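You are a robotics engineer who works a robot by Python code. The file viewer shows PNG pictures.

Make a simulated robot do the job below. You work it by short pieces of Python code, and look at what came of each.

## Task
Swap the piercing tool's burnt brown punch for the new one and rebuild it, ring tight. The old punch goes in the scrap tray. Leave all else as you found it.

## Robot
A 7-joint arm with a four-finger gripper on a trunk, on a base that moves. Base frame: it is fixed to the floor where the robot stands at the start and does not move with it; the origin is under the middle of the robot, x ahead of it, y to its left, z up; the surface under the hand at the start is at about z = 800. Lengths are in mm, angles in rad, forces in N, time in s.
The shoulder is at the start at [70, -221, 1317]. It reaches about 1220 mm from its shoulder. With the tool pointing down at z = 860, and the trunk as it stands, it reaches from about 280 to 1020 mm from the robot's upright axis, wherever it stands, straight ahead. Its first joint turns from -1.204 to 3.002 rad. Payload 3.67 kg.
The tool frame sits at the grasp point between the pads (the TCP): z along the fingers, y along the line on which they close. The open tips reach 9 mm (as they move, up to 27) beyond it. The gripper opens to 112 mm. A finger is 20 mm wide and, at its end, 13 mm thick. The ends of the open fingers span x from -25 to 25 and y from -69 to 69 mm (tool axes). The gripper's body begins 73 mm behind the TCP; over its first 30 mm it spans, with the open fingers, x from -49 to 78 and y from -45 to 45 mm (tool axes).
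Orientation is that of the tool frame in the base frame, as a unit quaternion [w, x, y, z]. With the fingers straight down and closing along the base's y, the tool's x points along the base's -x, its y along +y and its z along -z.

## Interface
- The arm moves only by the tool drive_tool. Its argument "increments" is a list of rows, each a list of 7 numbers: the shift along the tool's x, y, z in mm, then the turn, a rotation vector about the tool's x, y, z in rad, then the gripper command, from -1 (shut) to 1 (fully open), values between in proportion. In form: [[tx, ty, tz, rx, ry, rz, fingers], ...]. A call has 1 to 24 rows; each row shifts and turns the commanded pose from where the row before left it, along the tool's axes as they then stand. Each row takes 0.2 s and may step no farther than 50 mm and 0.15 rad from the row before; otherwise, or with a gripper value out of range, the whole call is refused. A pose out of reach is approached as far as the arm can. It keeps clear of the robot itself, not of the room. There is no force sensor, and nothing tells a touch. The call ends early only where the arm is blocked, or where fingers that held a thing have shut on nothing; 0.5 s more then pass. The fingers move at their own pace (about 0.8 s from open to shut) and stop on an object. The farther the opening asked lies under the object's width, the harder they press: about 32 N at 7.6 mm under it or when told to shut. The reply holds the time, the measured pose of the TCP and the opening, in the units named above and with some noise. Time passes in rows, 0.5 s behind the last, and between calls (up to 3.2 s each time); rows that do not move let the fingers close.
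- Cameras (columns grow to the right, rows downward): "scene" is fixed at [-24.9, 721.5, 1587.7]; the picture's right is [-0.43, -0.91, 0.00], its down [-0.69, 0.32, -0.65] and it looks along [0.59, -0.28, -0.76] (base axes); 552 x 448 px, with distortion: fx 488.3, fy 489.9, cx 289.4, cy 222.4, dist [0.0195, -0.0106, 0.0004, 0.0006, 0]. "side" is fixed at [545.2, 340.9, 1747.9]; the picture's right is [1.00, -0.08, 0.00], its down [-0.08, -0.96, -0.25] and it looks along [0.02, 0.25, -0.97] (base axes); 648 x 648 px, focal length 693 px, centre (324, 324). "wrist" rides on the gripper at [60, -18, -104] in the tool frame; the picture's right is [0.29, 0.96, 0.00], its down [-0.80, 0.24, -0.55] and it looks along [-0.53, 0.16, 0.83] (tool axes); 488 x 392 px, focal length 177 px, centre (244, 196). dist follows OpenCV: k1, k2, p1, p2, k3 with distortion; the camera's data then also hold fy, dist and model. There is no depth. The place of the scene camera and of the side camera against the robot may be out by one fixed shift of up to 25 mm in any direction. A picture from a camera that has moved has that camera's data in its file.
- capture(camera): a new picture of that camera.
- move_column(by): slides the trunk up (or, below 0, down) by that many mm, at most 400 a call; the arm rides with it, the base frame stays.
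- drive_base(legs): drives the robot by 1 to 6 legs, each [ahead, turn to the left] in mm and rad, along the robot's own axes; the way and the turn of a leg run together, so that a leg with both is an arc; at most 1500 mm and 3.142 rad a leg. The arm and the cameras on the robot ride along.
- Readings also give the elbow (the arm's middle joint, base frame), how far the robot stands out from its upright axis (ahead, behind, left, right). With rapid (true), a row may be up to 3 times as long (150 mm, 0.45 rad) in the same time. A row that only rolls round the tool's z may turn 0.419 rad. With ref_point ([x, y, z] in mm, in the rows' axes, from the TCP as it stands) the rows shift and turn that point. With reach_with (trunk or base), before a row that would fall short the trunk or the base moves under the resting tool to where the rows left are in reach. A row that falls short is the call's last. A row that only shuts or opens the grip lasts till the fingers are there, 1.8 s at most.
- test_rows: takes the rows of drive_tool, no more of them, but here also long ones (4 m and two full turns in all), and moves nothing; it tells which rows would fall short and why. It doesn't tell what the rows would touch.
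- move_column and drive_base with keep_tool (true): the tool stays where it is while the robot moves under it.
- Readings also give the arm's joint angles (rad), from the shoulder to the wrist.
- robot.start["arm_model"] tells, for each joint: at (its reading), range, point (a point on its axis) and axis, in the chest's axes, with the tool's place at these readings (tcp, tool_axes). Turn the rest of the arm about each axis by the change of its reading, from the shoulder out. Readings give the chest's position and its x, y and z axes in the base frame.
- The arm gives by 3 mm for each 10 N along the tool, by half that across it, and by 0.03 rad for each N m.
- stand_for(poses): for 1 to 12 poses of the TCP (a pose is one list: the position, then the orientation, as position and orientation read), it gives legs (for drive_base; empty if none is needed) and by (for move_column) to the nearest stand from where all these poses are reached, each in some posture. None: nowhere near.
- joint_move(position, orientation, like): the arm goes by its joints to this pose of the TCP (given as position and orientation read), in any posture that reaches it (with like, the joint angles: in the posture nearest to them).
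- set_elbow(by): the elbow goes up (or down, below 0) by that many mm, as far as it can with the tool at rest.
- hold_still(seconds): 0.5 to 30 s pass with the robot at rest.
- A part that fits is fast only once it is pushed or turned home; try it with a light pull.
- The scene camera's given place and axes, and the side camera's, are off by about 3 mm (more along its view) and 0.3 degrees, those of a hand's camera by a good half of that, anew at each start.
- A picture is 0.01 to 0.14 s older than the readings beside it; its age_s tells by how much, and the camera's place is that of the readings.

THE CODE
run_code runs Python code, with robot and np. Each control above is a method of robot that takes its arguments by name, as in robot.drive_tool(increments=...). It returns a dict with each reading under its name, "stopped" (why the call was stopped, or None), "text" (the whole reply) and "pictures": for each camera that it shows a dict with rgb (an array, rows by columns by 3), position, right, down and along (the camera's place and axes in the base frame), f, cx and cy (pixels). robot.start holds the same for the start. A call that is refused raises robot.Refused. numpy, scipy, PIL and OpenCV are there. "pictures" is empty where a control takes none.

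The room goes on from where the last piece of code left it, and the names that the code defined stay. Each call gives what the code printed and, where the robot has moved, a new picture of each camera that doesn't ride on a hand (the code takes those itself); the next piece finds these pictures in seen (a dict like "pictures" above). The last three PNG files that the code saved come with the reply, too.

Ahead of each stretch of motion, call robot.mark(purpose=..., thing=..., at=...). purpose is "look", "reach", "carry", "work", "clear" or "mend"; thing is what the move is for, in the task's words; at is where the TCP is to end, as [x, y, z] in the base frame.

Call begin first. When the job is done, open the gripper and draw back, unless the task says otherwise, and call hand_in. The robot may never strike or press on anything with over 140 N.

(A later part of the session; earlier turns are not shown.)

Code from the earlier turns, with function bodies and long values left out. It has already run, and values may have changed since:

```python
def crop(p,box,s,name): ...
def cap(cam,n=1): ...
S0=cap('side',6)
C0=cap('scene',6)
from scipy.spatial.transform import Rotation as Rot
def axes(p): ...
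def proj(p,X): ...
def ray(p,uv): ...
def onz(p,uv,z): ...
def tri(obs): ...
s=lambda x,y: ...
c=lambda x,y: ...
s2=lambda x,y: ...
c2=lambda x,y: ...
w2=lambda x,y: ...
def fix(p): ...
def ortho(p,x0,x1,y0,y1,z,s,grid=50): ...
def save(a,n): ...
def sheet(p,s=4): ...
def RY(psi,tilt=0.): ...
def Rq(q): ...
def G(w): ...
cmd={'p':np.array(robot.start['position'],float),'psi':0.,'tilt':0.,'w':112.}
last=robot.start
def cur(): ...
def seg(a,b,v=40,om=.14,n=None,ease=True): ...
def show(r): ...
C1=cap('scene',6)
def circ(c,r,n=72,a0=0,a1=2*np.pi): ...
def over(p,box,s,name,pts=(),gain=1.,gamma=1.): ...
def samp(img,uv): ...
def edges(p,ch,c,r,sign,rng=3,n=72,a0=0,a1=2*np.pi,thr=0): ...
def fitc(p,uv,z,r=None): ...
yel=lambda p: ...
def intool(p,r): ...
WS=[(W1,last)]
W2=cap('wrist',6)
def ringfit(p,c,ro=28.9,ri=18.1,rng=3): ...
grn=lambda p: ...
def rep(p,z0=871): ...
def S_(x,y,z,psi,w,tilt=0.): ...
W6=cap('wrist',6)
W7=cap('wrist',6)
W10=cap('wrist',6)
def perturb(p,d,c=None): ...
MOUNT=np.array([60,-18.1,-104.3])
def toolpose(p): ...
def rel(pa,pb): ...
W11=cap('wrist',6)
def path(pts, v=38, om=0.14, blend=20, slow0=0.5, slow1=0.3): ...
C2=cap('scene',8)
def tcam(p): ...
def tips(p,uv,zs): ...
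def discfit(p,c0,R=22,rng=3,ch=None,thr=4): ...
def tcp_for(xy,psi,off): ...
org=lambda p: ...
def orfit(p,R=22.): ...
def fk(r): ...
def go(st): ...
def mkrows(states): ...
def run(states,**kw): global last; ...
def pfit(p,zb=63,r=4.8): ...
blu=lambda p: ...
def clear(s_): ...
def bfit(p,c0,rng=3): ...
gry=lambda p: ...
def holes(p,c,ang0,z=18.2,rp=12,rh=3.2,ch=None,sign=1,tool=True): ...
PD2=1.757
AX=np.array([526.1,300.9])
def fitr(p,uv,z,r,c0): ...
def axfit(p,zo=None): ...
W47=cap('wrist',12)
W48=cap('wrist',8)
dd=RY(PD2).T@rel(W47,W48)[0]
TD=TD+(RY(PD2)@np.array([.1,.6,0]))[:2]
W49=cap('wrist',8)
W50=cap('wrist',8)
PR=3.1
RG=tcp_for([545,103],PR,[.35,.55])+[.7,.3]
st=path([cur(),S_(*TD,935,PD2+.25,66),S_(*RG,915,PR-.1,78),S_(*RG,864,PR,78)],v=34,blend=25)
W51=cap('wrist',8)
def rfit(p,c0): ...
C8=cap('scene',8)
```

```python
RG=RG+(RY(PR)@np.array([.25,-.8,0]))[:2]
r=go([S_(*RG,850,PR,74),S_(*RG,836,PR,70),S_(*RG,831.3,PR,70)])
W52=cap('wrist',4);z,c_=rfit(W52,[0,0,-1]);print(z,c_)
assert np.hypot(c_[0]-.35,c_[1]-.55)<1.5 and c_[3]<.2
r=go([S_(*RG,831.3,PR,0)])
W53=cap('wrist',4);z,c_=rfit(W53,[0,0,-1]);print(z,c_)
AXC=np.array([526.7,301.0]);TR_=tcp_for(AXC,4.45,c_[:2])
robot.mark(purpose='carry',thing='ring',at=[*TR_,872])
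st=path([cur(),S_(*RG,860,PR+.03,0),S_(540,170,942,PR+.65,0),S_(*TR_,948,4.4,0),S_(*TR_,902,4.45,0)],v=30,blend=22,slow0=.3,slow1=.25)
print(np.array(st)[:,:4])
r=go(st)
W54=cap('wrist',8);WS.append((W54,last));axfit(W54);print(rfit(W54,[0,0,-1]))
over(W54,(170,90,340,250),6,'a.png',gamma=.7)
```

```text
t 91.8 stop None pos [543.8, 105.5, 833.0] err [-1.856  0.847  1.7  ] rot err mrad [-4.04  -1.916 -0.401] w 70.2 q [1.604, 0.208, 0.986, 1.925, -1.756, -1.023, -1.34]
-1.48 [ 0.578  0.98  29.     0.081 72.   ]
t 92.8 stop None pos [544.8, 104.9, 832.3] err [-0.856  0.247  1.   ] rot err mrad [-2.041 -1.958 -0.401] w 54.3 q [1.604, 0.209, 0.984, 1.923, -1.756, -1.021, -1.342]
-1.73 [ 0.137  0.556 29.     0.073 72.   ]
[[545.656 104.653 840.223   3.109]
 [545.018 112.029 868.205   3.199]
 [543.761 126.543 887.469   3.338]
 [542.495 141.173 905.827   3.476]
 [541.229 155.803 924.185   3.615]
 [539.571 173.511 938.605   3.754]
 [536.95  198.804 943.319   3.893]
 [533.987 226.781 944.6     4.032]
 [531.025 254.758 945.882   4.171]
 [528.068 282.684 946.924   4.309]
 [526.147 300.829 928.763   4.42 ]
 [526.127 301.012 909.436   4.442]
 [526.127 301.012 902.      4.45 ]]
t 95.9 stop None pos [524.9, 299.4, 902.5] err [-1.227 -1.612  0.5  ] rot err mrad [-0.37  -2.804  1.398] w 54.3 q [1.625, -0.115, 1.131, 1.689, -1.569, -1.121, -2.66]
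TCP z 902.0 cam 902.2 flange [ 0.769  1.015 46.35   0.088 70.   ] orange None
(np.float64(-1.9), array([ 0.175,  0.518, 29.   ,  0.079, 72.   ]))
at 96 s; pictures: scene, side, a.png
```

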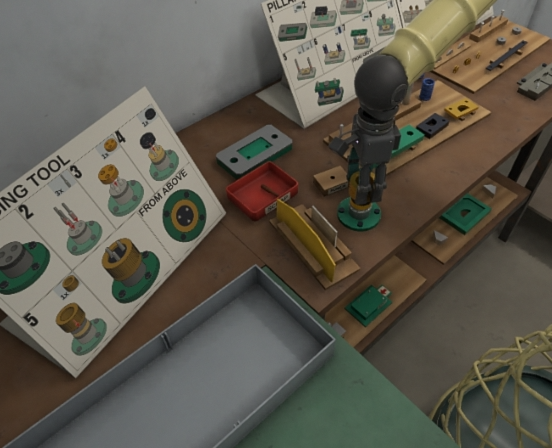

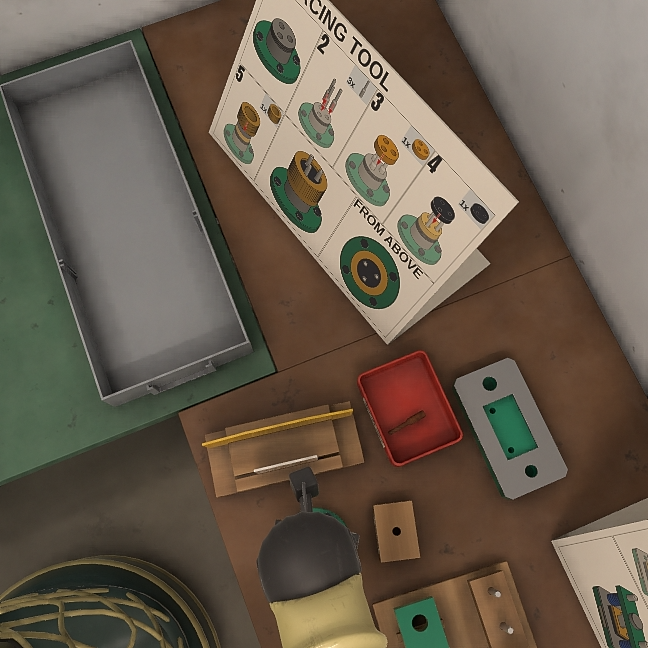

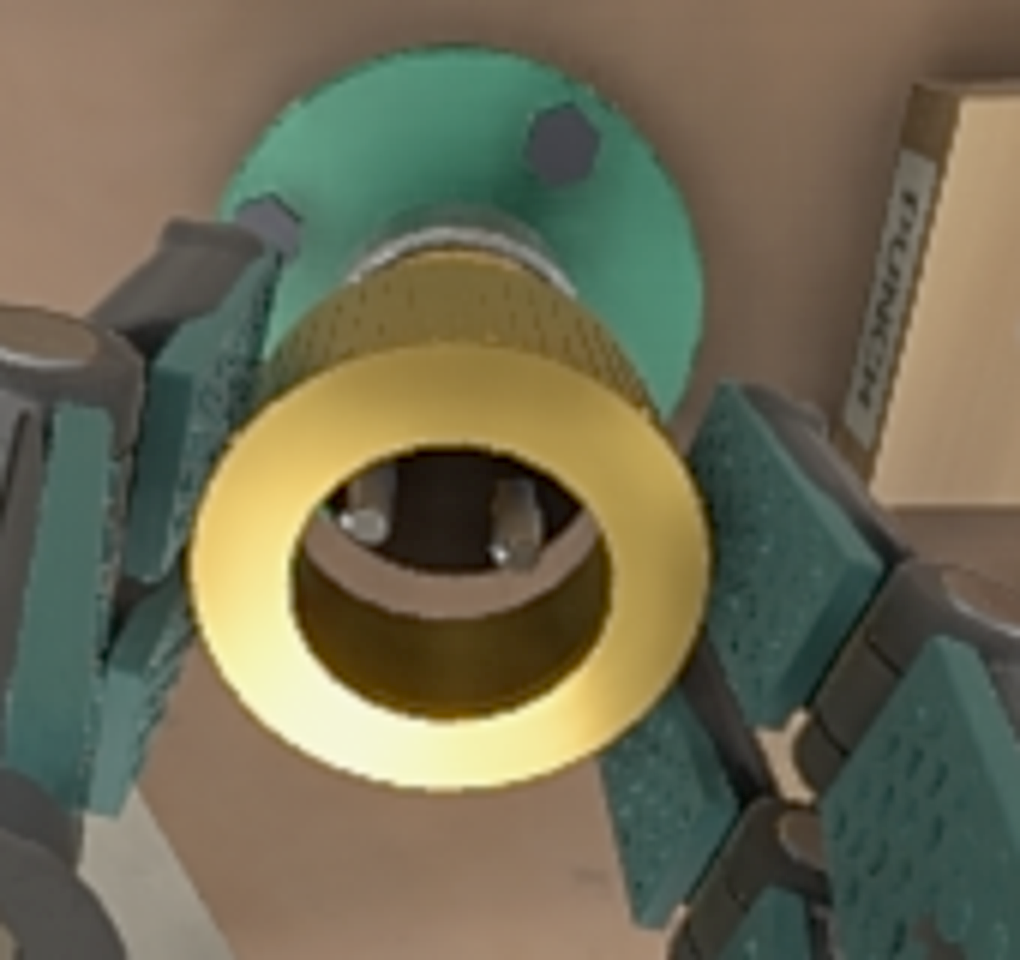

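```python
TR_=TR_+(RY(4.45)@np.array([.3,.45,0]))[:2]
r=go([S_(*TR_,z,4.45,0) for z in (898,893,886,880,877)])
W55=cap('wrist',8);WS.append((W55,last));f,_=axfit(W55);z,c_=rfit(W55,[0,0,-1]);print(z,c_)
for p in (W7,W10): axfit(p);print(rfit(p,[0,0,-1]))
print(rel(W10,W55))
over(W55,(170,90,340,250),6,'a.png',gamma=.7)
```

```text
t 97.2 stop None pos [524.9, 301.2, 877.9] err [-1.74   0.015  0.9  ] rot err mrad [-0.37  -2.804  1.398] w 54.3 q [1.606, -0.129, 1.098, 1.667, -1.585, -1.093, -2.658]
TCP z 877.4 cam 878.2 flange [ 0.285  0.707 46.35   0.055 57.   ] orange [-0.451  0.656  0.342 26.   ]
-1.9 [ 0.183  0.516 29.     0.071 72.   ]
TCP z 868.8 cam 869.2 flange [ 0.63   0.284 46.35   0.051 55.   ] orange None
(np.float64(-1.63), array([ 0.34 ,  0.58 , 29.   ,  0.061, 72.   ]))
TCP z 872.4 cam 872.6 flange [ 0.385  0.289 46.35   0.077 57.   ] orange [ 1.036 -0.296  0.063 11.   ]
(np.float64(-1.04), array([ 0.432,  0.536, 29.   ,  0.076, 72.   ]))
(array([-0.62 ,  0.045,  5.885]), array([ 3.104, -0.38 ,  8.771]), np.float64(0.4673977609377289), np.int64(51))
at 97 s; pictures: scene, side, a.png
```

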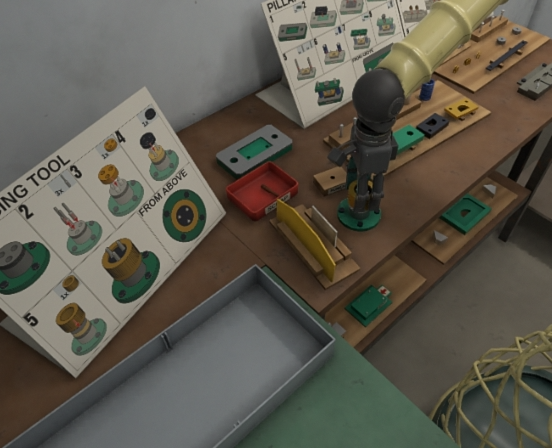

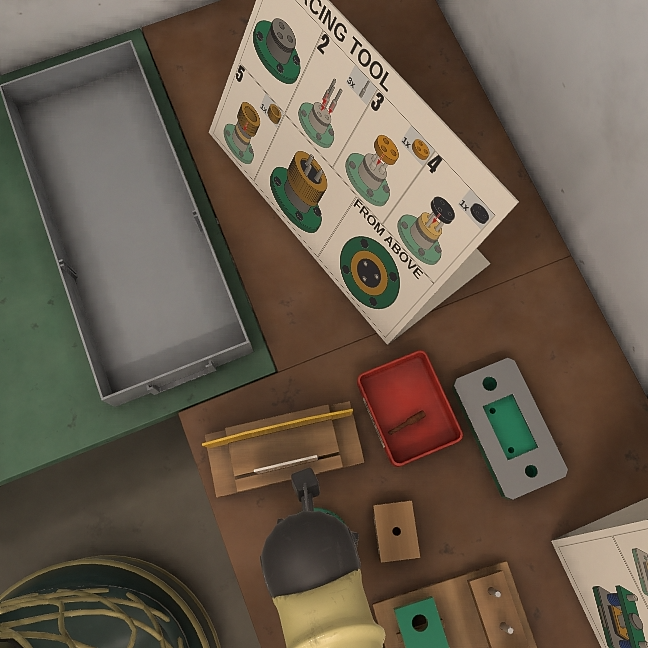

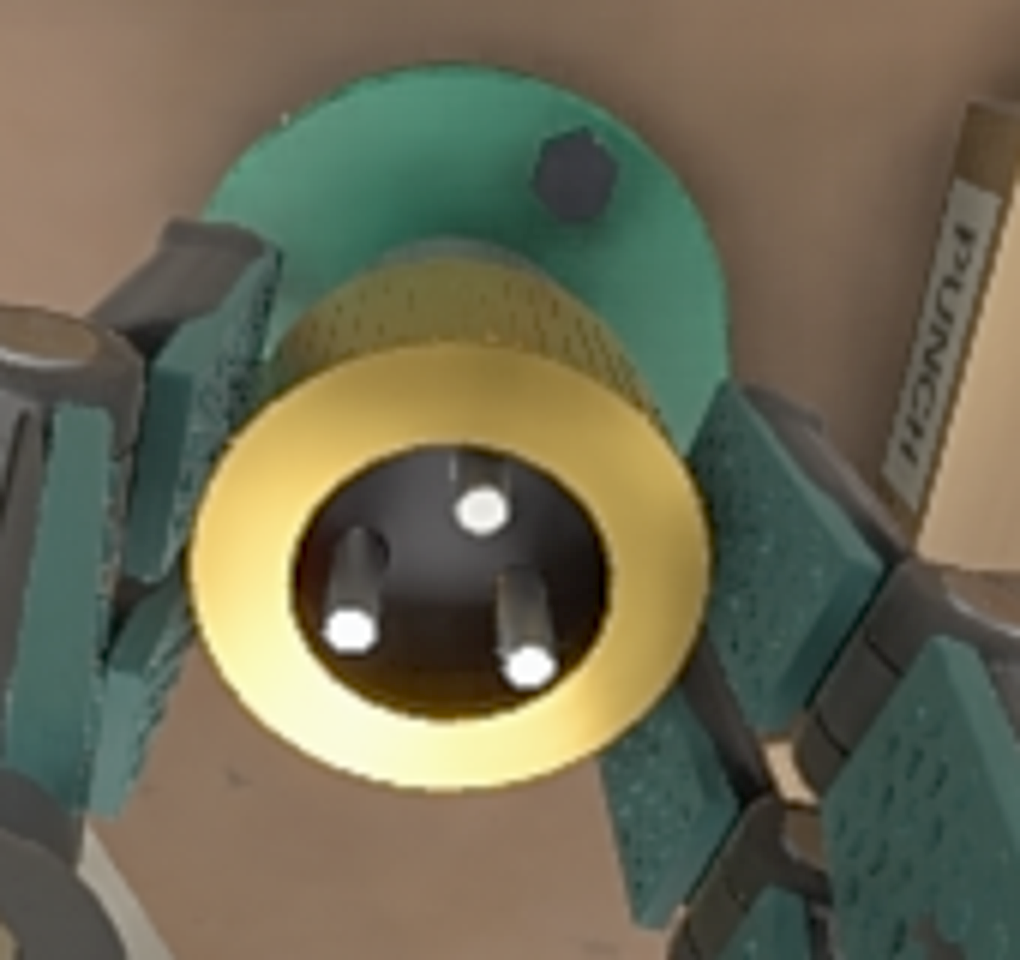

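```python
AXC=np.array([526.8,301.0])
robot.mark(purpose='work',thing='ring',at=[*AXC,870])
r=go([S_(*AXC,873.5,4.45,0),S_(*AXC,869,4.45,0)])
def rstate():
    p=cap('wrist',8);WS.append((p,last));t,Rm=toolpose(p);q=tcam(p)
    c1=Rm.T@(np.array([*AX,810])-t);e=edges(q,grn(q),c1,46,-1,thr=12,rng=3,n=144);f=fitc(q,e,c1[2]);z=(c1[2]-MOUNT[2])*46.35/f[2]+MOUNT[2]
    zr,c=rfit(p,[0,0,-1]);print('   TCP z %.1f ring top %.1f in hand'%(810+z,810+z-zr),zr,c[:2],'flange',fitc(q,e,z)[:2]);return p
W56=rstate()
a=S_(*AXC,869,4.3,0)
r=go([a]+seg(a,S_(*AXC,869,-1.05,0),om=.28,ease=False))
W57=rstate();print(rel(W11,W57),rel(W10,W56))
over(W57,(170,90,340,250),6,'a.png',gamma=.7)
```

```text
t 97.9 stop None pos [525.8, 302.4, 872.9] err [-1.   1.4  3.9] rot err mrad [-0.37  -2.804  1.398] w 54.3 q [1.599, -0.127, 1.101, 1.663, -1.59, -1.1, -2.66]
   TCP z 873.0 ring top 874.8 in hand -1.78 [0.172 0.544] flange [0.339 0.192]
t 102.7 stop None pos [524.4, 300.1, 869.9] err [-2.4 -0.9  0.9] rot err mrad [-3.461  2.005 -1.687] w 54.3 q [1.517, -0.093, 1.175, 1.66, -1.663, -1.19, 2.834]
   TCP z 869.8 ring top 871.2 in hand -1.48 [0.165 0.554] flange [0.458 0.325]
(array([ 0.702, -0.127, -1.594]), array([-0.767, -1.744, -3.411]), np.float64(0.1354737813606235), np.int64(59)) (array([0.431, 0.341, 0.558]), array([-6.665,  3.173,  8.773]), np.float64(0.35542518571826065), np.int64(50))
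at 103 s; pictures: scene, side, a.png
```

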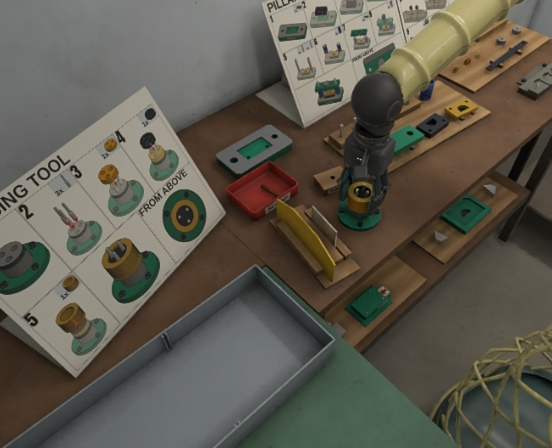

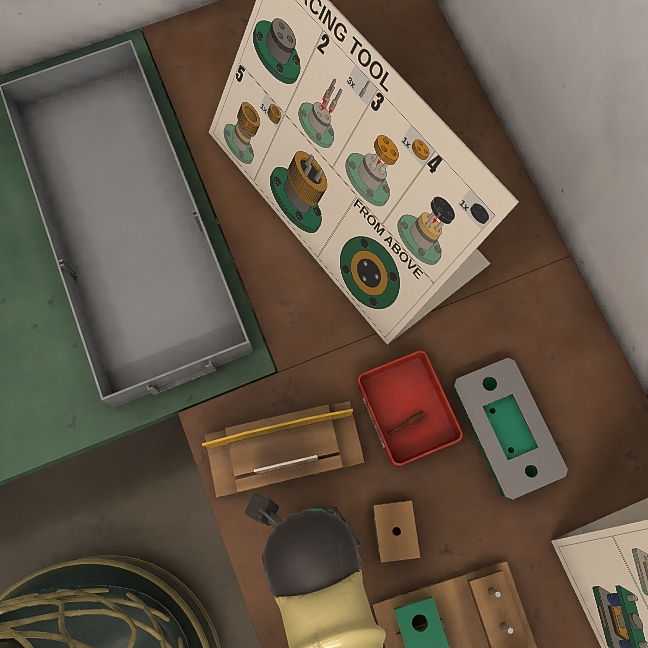

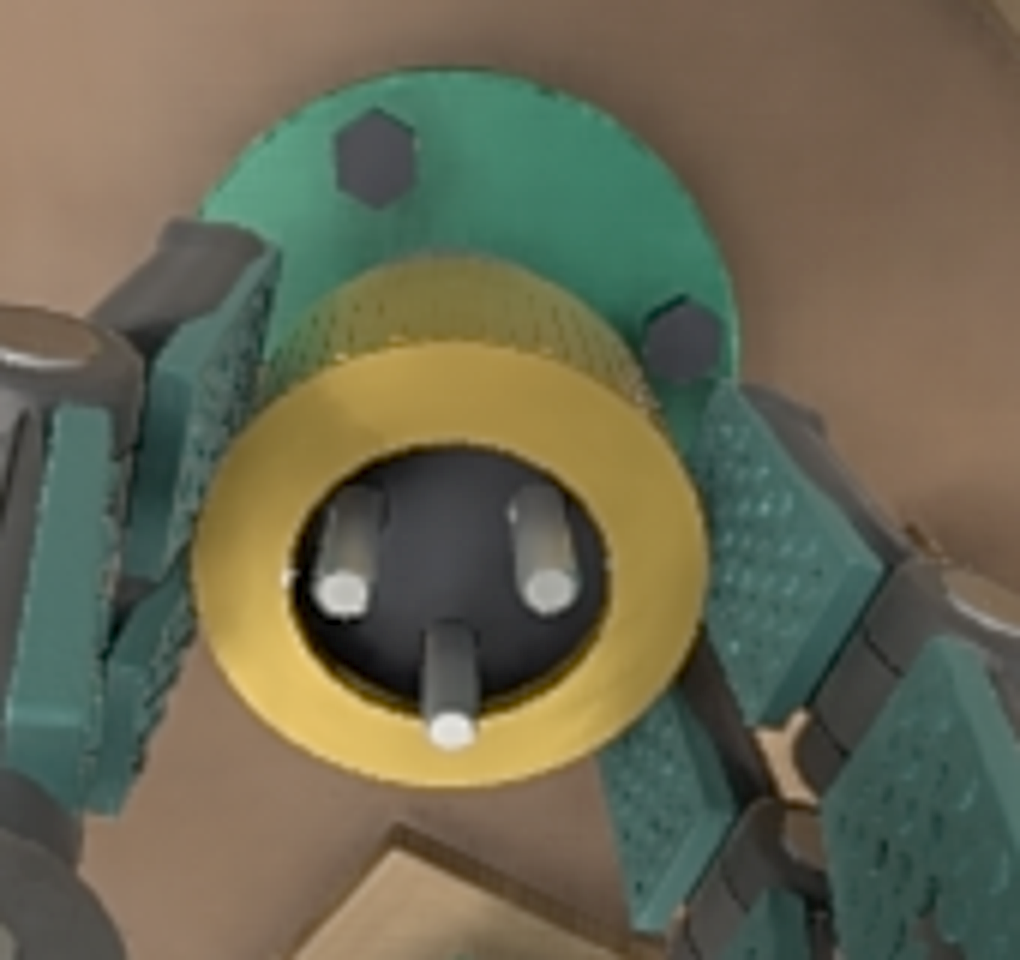

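```python
AXC=np.array([526.5,301.0])
def rewind(z,psi=4.45):
    a=S_(*AXC,z,cmd['psi'],70);st=[a]
    if np.linalg.norm(a[:3]-cmd['p'])>.01: st=[a,a.copy()]
    return go(st+seg(a,S_(*AXC,z,psi,70),om=.41))
robot.mark(purpose='work',thing='ring',at=[*AXC,868])
rewind(869);W58=rstate()
a=S_(*AXC,867,4.32,0)
r=go([S_(*AXC,869,4.45,0),a]+seg(a,S_(*AXC,867,-1.05,0),om=.28,ease=False))
W59=rstate();print(rel(W6,W59),rfit(W6,[0,0,-1]),rel(W57,W59))
print(last['elbow'])
over(W59,(170,90,340,250),6,'a.png',gamma=.7)
```

```text
t 106.7 stop None pos [525.6, 301.6, 870.8] err [-0.9  0.6  1.8] rot err mrad [-0.37  -2.805  4.204] w 70.0 q [1.611, -0.134, 1.087, 1.663, -1.578, -1.08, -2.662]
   TCP z 868.7 ring top 871.3 in hand -2.67 [0.295 0.401] flange [0.568 0.007]
t 112.0 stop None pos [525.4, 300.9, 868.6] err [-1.1 -0.1  1.6] rot err mrad [-9.658  3.282 -4.421] w 55.3 q [1.511, -0.094, 1.178, 1.656, -1.665, -1.201, 2.833]
   TCP z 868.0 ring top 869.7 in hand -1.73 [0.718 0.557] flange [1.356 0.528]
(array([1.194, 0.155, 0.936]), array([-9.423,  6.733,  3.169]), np.float64(0.0867458084295265), np.int64(59)) (np.float64(-1.7), array([ 0.445,  1.262, 29.   ,  0.072, 72.   ])) (array([ 0.205, -0.349, -2.469]), array([-8.013, -2.921,  2.899]), np.float64(0.10733988401428007), np.int64(52))
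[582.0, -141.7, 1271.2]
at 112 s; pictures: scene, side, a.png
```

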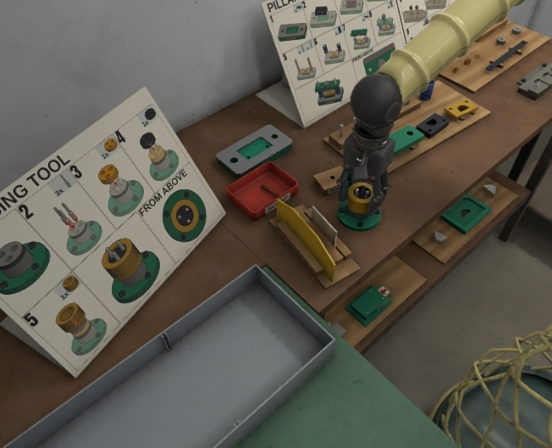

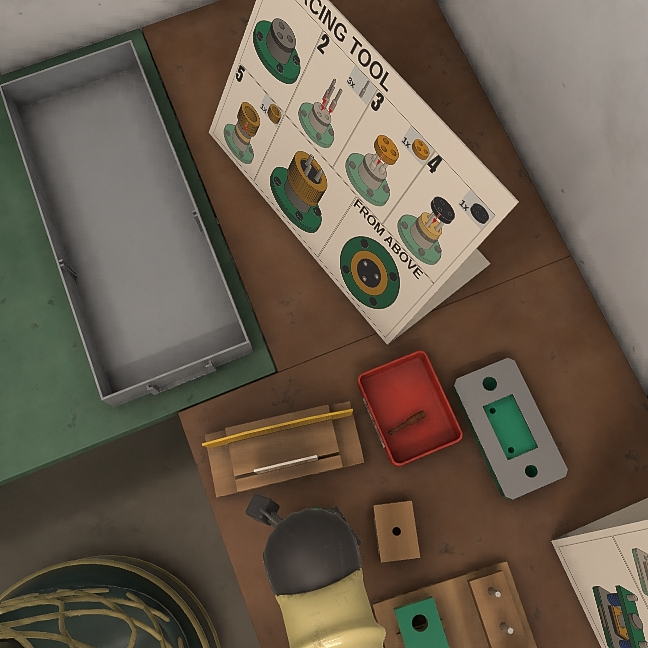

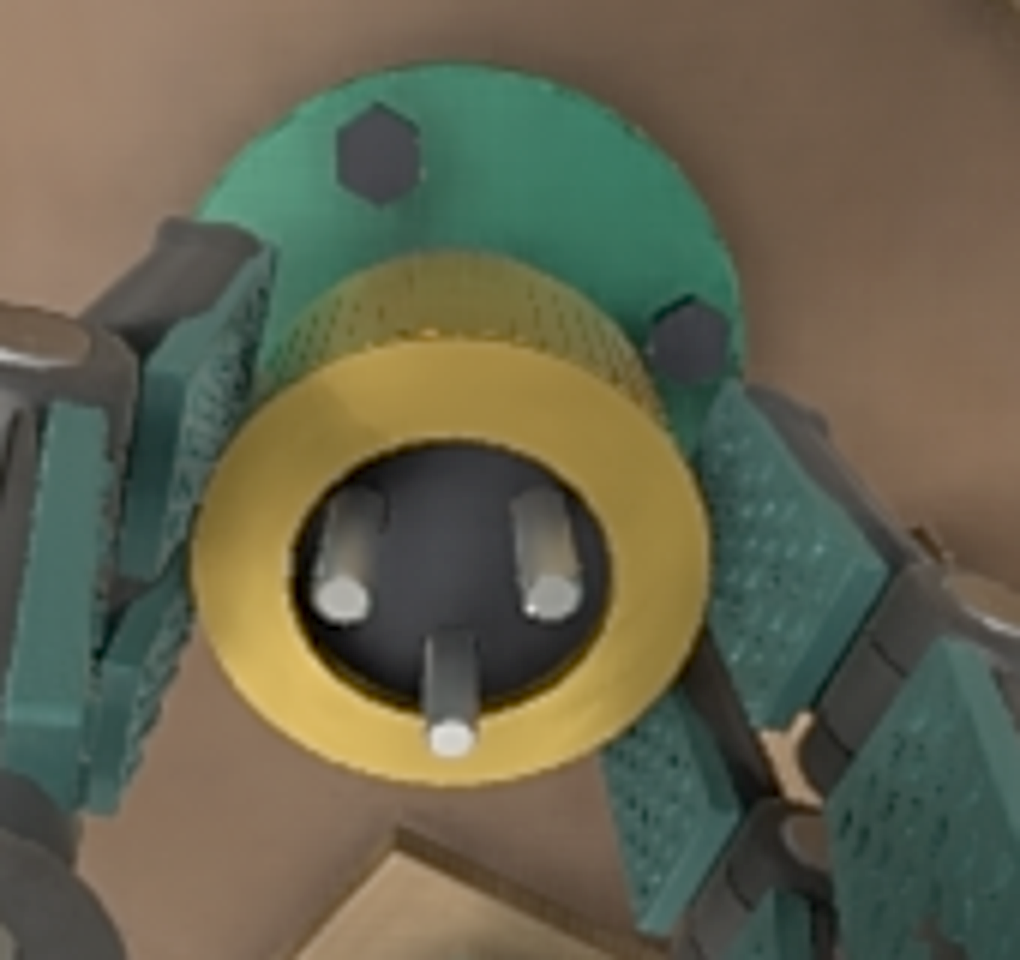

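```python
def lag(r): return Rot.from_matrix(Rq(r['orientation'])@RY(cmd['psi']).T).as_rotvec()[2]
robot.mark(purpose='work',thing='ring',at=[*AXC,866])
rewind(867);W60=rstate()
a=S_(*AXC,865.5,4.32,0)
r=go([S_(*AXC,867,4.45,0),a]+seg(a,S_(*AXC,865.5,0.6,0),om=.28,ease=False))
if lag(r)<.02: r=run(seg(cur(),S_(*AXC,865.5,-1.05,0),om=.24,ease=False))
W61=rstate();print(rel(W2,W61),rfit(W2,[0,0,-1]),rel(W59,W61))
over(W61,(170,90,340,250),6,'a.png',gamma=.7)
```

```text
t 115.9 stop None pos [525.2, 300.7, 868.7] err [-1.3 -0.3  1.7] rot err mrad [ 1.217 -1.587  1.398] w 70.2 q [1.6, -0.129, 1.093, 1.663, -1.59, -1.087, -2.658]
   TCP z 867.8 ring top 869.8 in hand -2.04 [0.526 0.394] flange [0.685 0.089]
t 119.7 stop None pos [525.2, 300.6, 866.7] err [-1.3 -0.4  1.2] rot err mrad [-2.048 -6.913 -3.296] w 54.5 q [1.689, -0.183, 1.005, 1.662, -1.497, -0.983, 1.196]
t 121.6 stop None pos [525.4, 300.5, 866.2] err [-1.1 -0.5  0.7] rot err mrad [-3.186  6.466  5.508] w 54.5 q [1.731, -0.211, 0.962, 1.658, -1.435, -0.925, 2.819]
   TCP z 866.5 ring top 868.4 in hand -1.93 [0.458 0.533] flange [0.701 0.453]
(array([-2.238,  0.928, -2.179]), array([ 0.491,  0.416, 52.56 ]), np.float64(0.2382190790621621), np.int64(52)) (np.float64(0.48), array([ 2.103, -0.352, 29.   ,  0.091, 72.   ])) (array([-0.359,  0.487, -2.18 ]), array([ 5.104, -4.13 ,  3.137]), np.float64(0.1073237205887807), np.int64(57))
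at 122 s; pictures: scene, side, a.png
```

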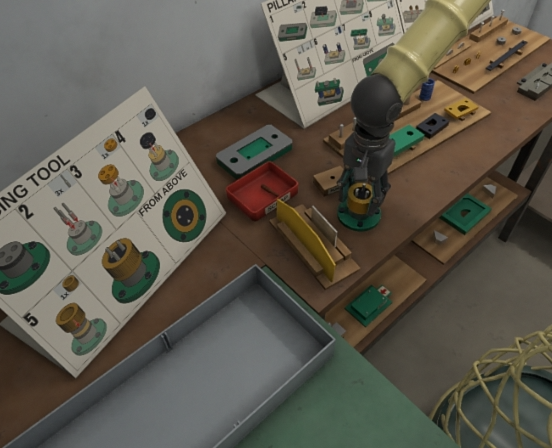

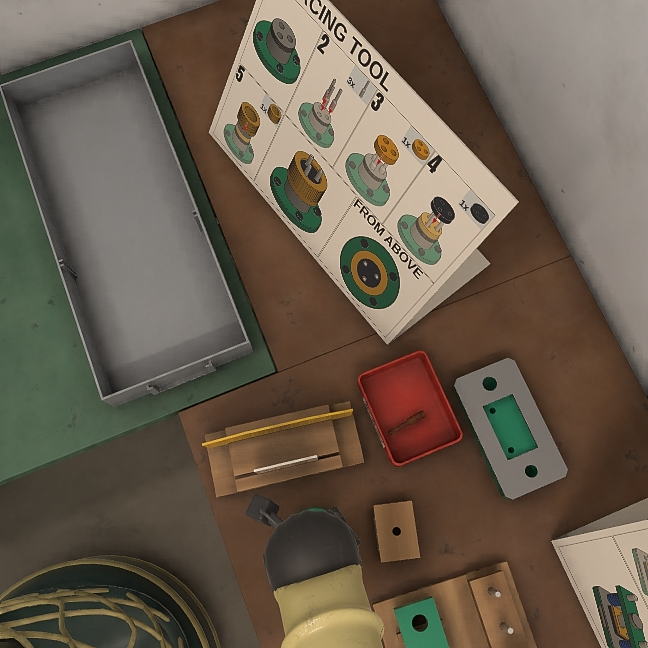

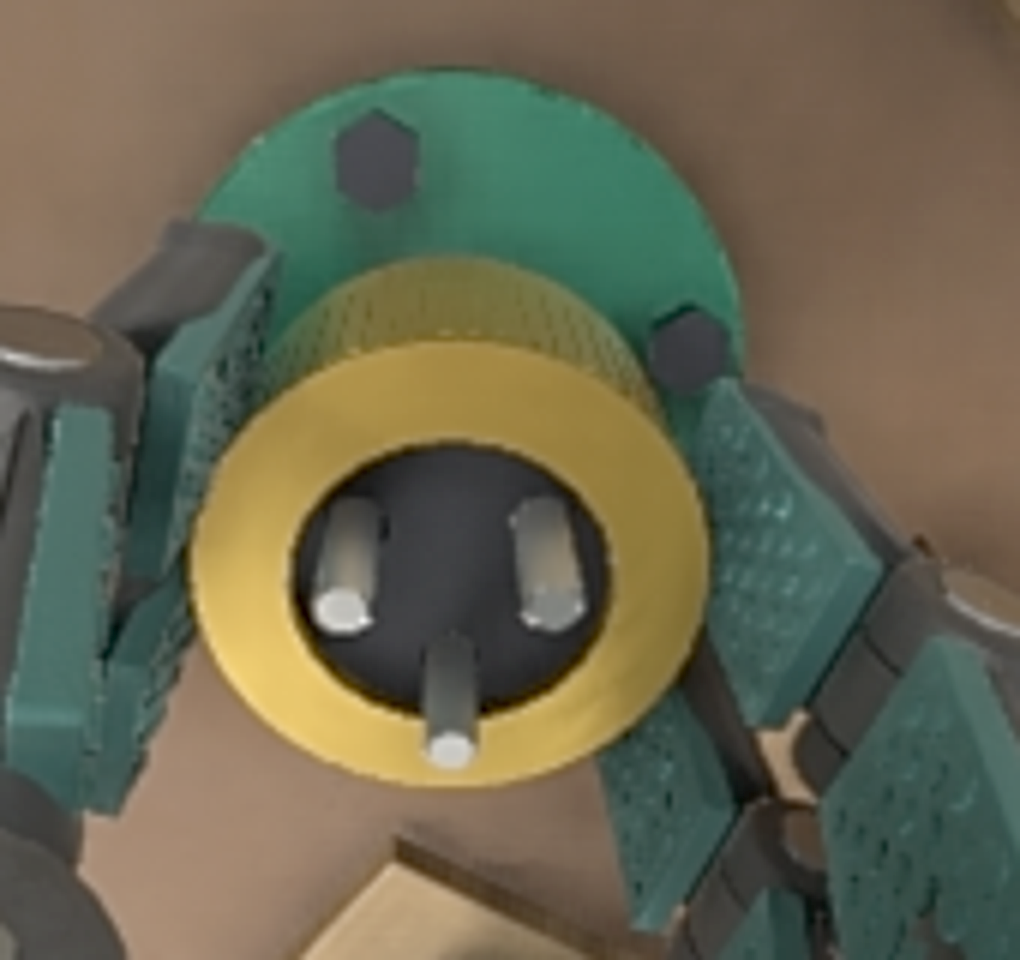

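```python
robot.mark(purpose='work',thing='ring',at=[*AXC,865.5])
rewind(865.5,2.2);W62=rstate()
a=S_(*AXC,865.5,2.2,0)
r=run([a]+seg(a,S_(*AXC,865.5,1.5,0),om=.14,ease=False))
while lag(r)<.03 and not r['stopped'] and cmd['psi']>-.5:
    r=run(seg(cur(),S_(*AXC,865.5,cmd['psi']-.56,0),om=.14,ease=False))
print(r['text'])
W63=rstate()
over(W63,(170,90,340,250),6,'a.png',gamma=.7)
```

```text
t 124.3 stop None pos [525.6, 300.6, 866.3] err [-0.9 -0.4  0.8] rot err mrad [-2.69  -0.875  3.564] w 69.7 q [1.637, -0.154, 1.052, 1.66, -1.55, -1.042, -0.414]
   TCP z 866.0 ring top 867.7 in hand -1.66 [0.869 0.82 ] flange [0.941 0.493]
t 126.5 stop None pos [525.2, 300.2, 866.2] err [-1.3 -0.8  0.7] rot err mrad [-2.827  0.1    1.468] w 55.3 q [1.655, -0.159, 1.042, 1.663, -1.529, -1.026, 0.284]
t 127.7 stop None pos [525.3, 301.2, 867.4] err [-1.2  0.2  1.9] rot err mrad [-0.905  1.782 -0.188] w 55.3 q [1.658, -0.162, 1.035, 1.662, -1.524, -1.018, 0.848]
t 128.8 stop None pos [525.3, 301.4, 867.2] err [-1.2  0.4  1.7] rot err mrad [-0.378  1.964  0.279] w 55.3 q [1.658, -0.164, 1.033, 1.66, -1.522, -1.014, 1.403]
t 129.9 stop None pos [525.5, 301.3, 867.3] err [-1.   0.3  1.8] rot err mrad [ 2.173  1.813 11.724] w 54.5 q [1.669, -0.169, 1.023, 1.662, -1.513, -1.0, 1.957]
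t 131.1 stop None pos [528.8, 298.7, 866.5] err [ 2.3 -2.3  1. ] rot err mrad [-7.76  -3.423 12.398] w 55.6 q [1.684, -0.178, 1.007, 1.658, -1.497, -0.991, 2.51]
t: 131.1
position: [528.8, 298.7, 866.5]
orientation: [0.003, 0.356, 0.935, -0.003]
width: 55.6
joint angles: [1.684, -0.178, 1.007, 1.658, -1.497, -0.991, 2.51]
elbow: [575.9, -100.6, 1353.3]
joints allow a turn about the tool's z of: [0.524, -5.411]
trunk travel left (down, up): [-763.0, 77.0]
robot x, y, heading: [-0.5, -1.2, 0.003]
stands out: [653.0, 280.0, 361.0, 300.0]
chest position: [0.2, -0.3, 1314.4]
chest axes: [[1.0, -0.0005, -0.0002], [0.0005, 1.0, 0.0001], [0.0002, -0.0001, 1.0]]
   TCP z 866.4 ring top 867.8 in hand -1.31 [3.893 0.961] flange [4.658 0.841]
at 131 s; pictures: scene, side, a.png
```

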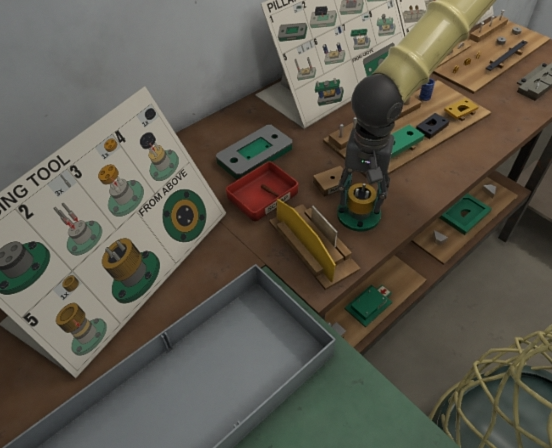

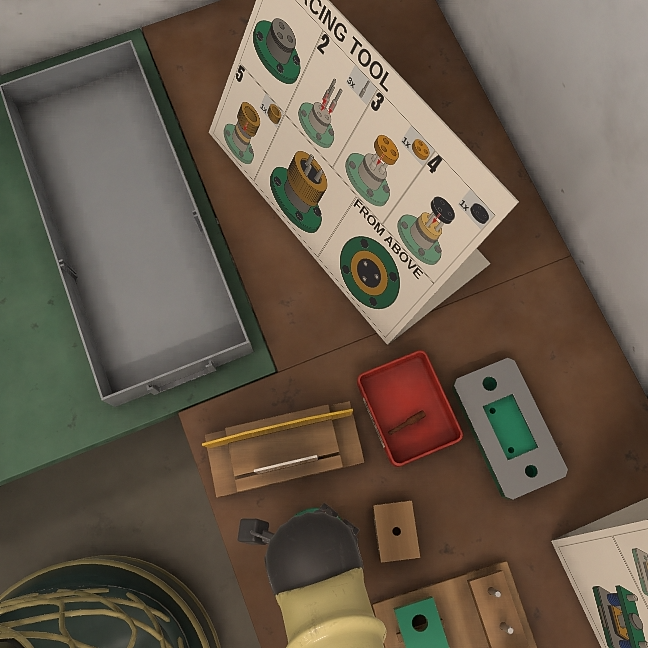

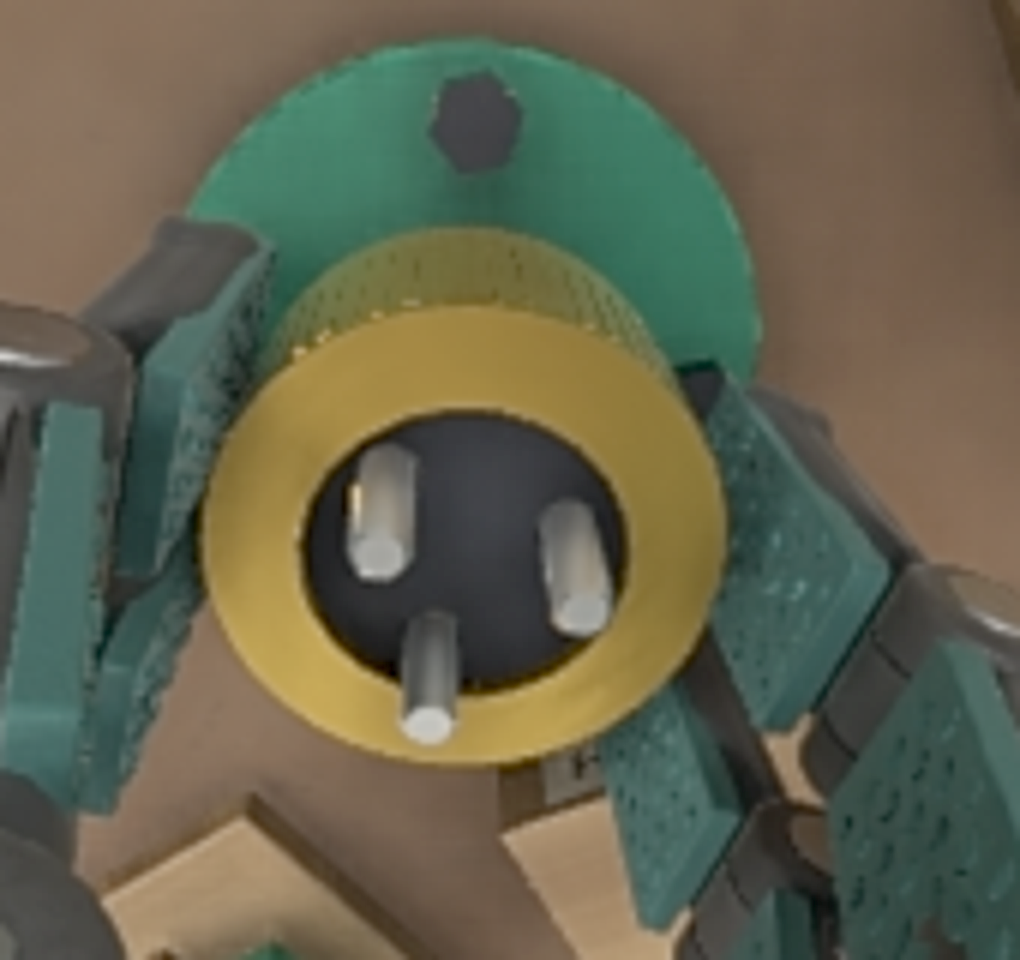

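```python
ps=cmd['psi']
robot.mark(purpose='clear',thing='ring',at=[470,190,1010])
a=S_(*AXC,865.5,ps,80)
r=go([a])
W64=rstate()
r=go(path([a,S_(*AXC,960,ps,96),S_(470,190,1010,ps,112)],v=35,blend=35,slow0=.4))
W65=cap('wrist',8);S7=cap('side',10);C9=cap('scene',10)
for p in (fix(C0),fix(C1),fix(C9)):
    eo=edges(p,yel(p),[525.5,303.3,872],29,-1);ei=edges(p,yel(p),[525.5,303.3,872],18,1);print(fitc(p,eo,872),fitc(p,ei,872))
save(np.hstack([over(p,(335,170,395,235),11,None,gamma=.7) for p in (C0,C9)]),'a.png')
save(np.hstack([over(p,(190,320,600,648),2,None) for p in (S0,S7)]),'b.png')
over(W65,(0,0,488,392),2.5,'c.png',gamma=.8)
```

```text
t 131.8 stop None pos [525.7, 299.9, 867.6] err [-0.8 -1.1  2.1] rot err mrad [-1.864  0.723  1.633] w 80.0 q [1.684, -0.18, 1.011, 1.66, -1.496, -0.988, 2.524]
   TCP z 866.9 ring top 866.7 in hand 0.23 [ 0.151 -0.164] flange [ 0.487 -0.506]
t 134.3 stop None pos [469.0, 190.1, 1010.7] err [-1.   0.1  0.7] rot err mrad [-1.864  0.723  1.633] w 110.1 q [1.913, 0.051, 1.117, 2.058, -1.445, -1.04, 2.634]
[525.78  303.693  28.844   0.141  72.   ] [525.896 303.644  18.008   0.17   72.   ]
[525.806 303.701  28.847   0.15   72.   ] [525.893 303.645  18.011   0.154  72.   ]
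[525.746 303.656  28.843   0.14   72.   ] [525.821 303.585  18.072   0.228  72.   ]
at 134 s; pictures: scene, side, a.png, b.png, c.png
```

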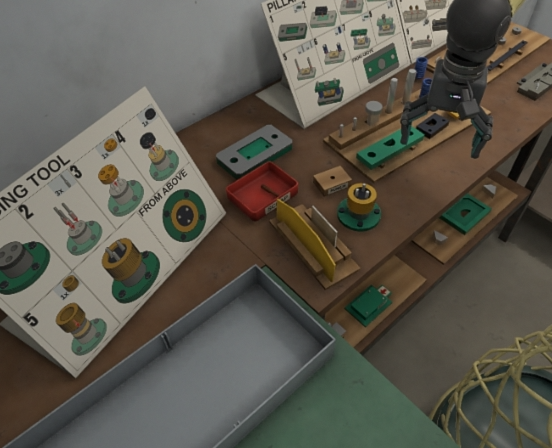

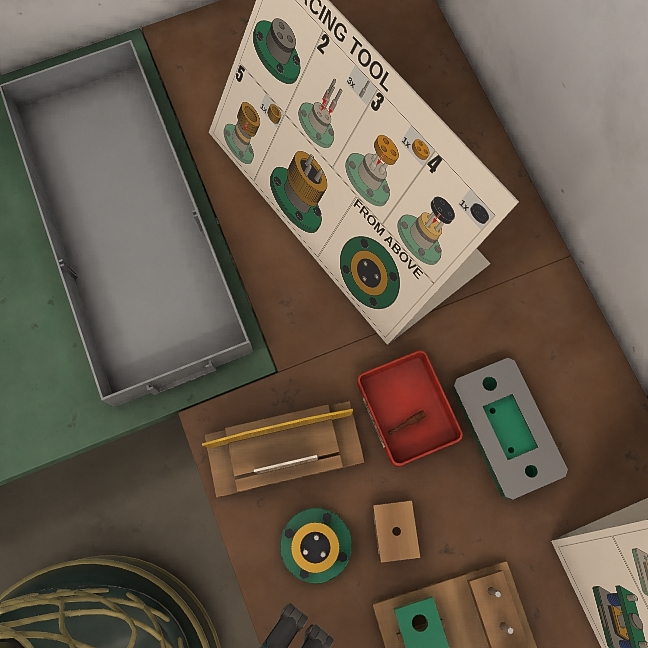

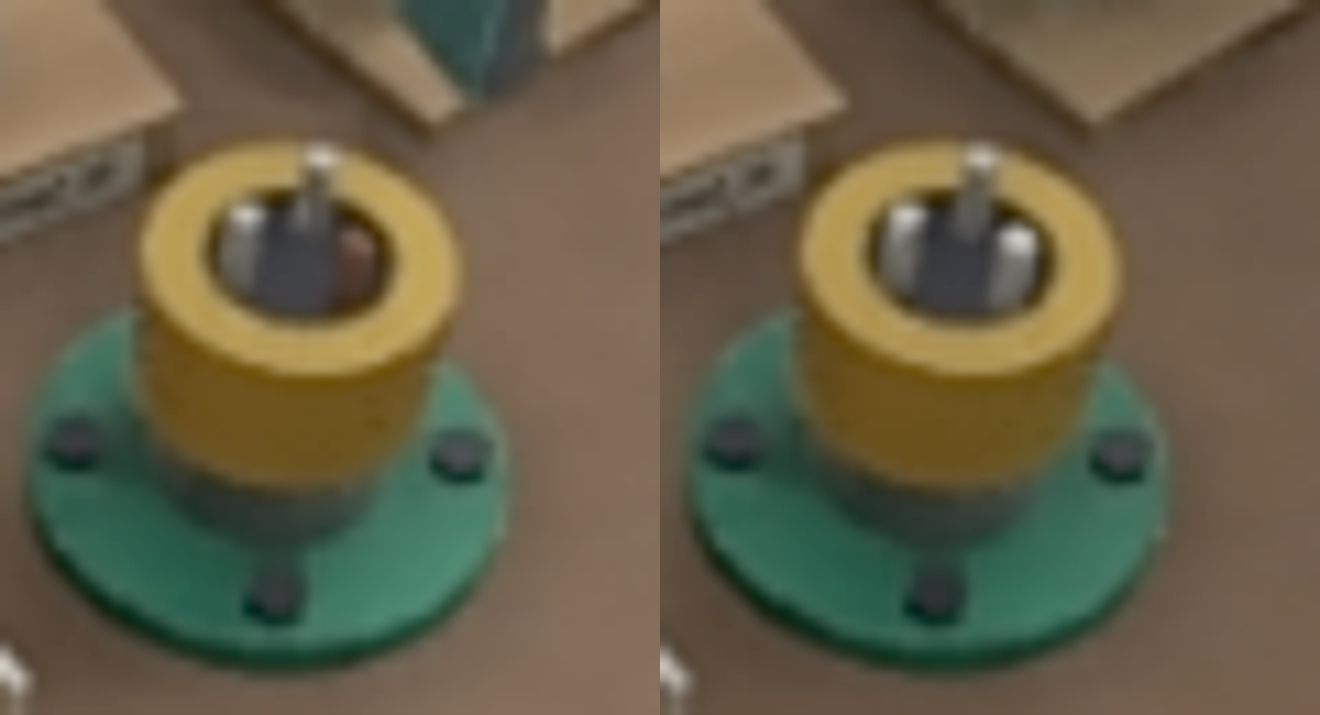

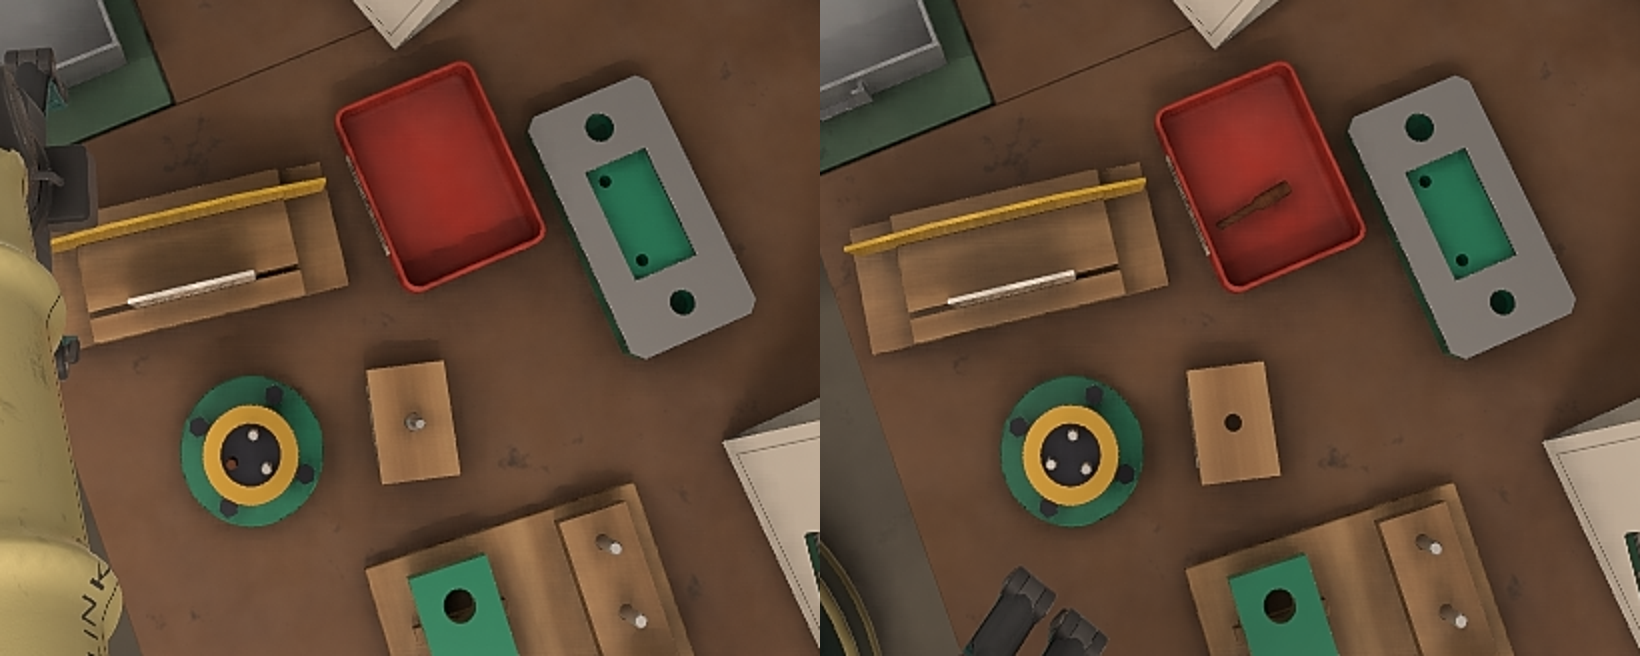

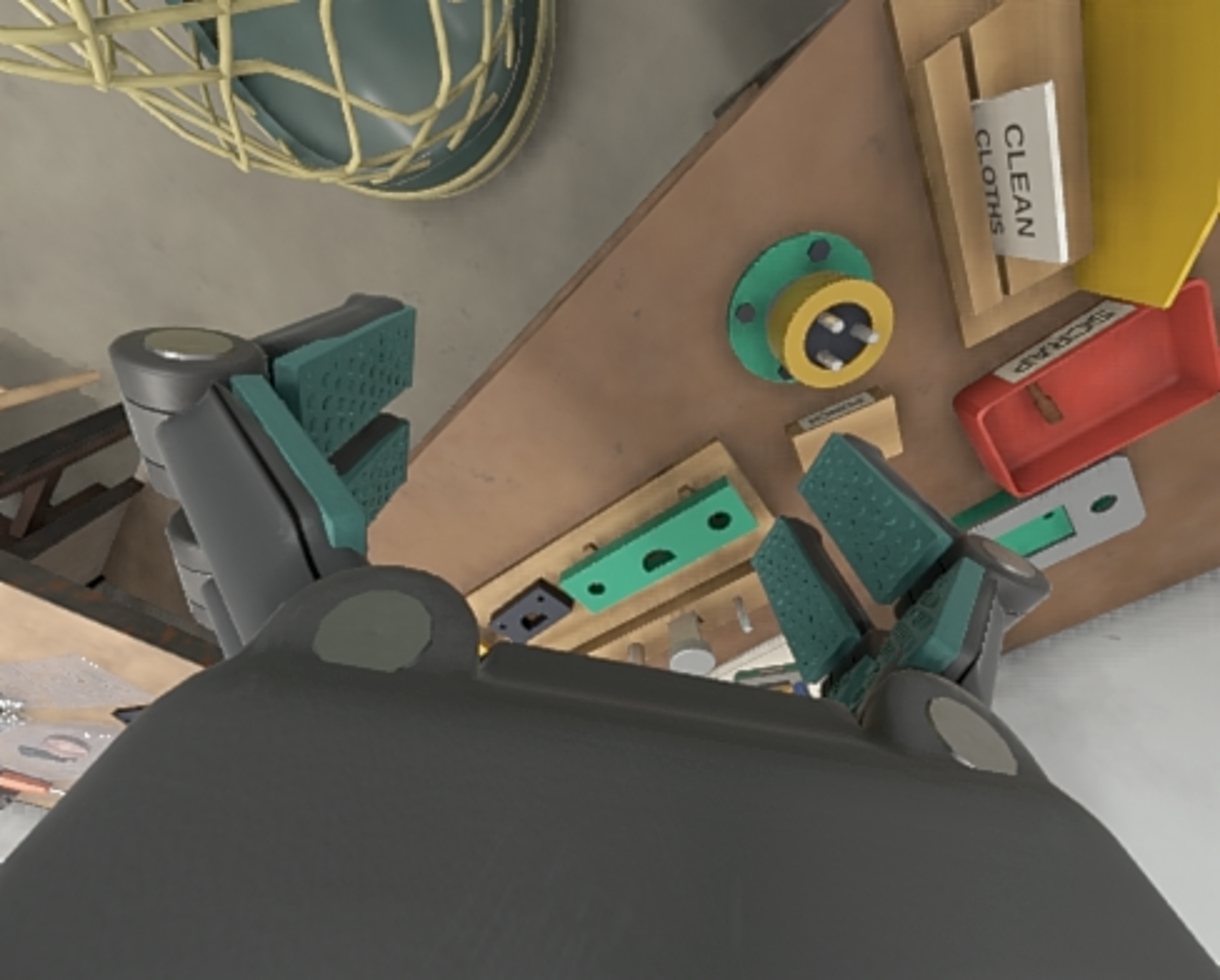

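Request:
hand_in()

```text
Handed in.
```

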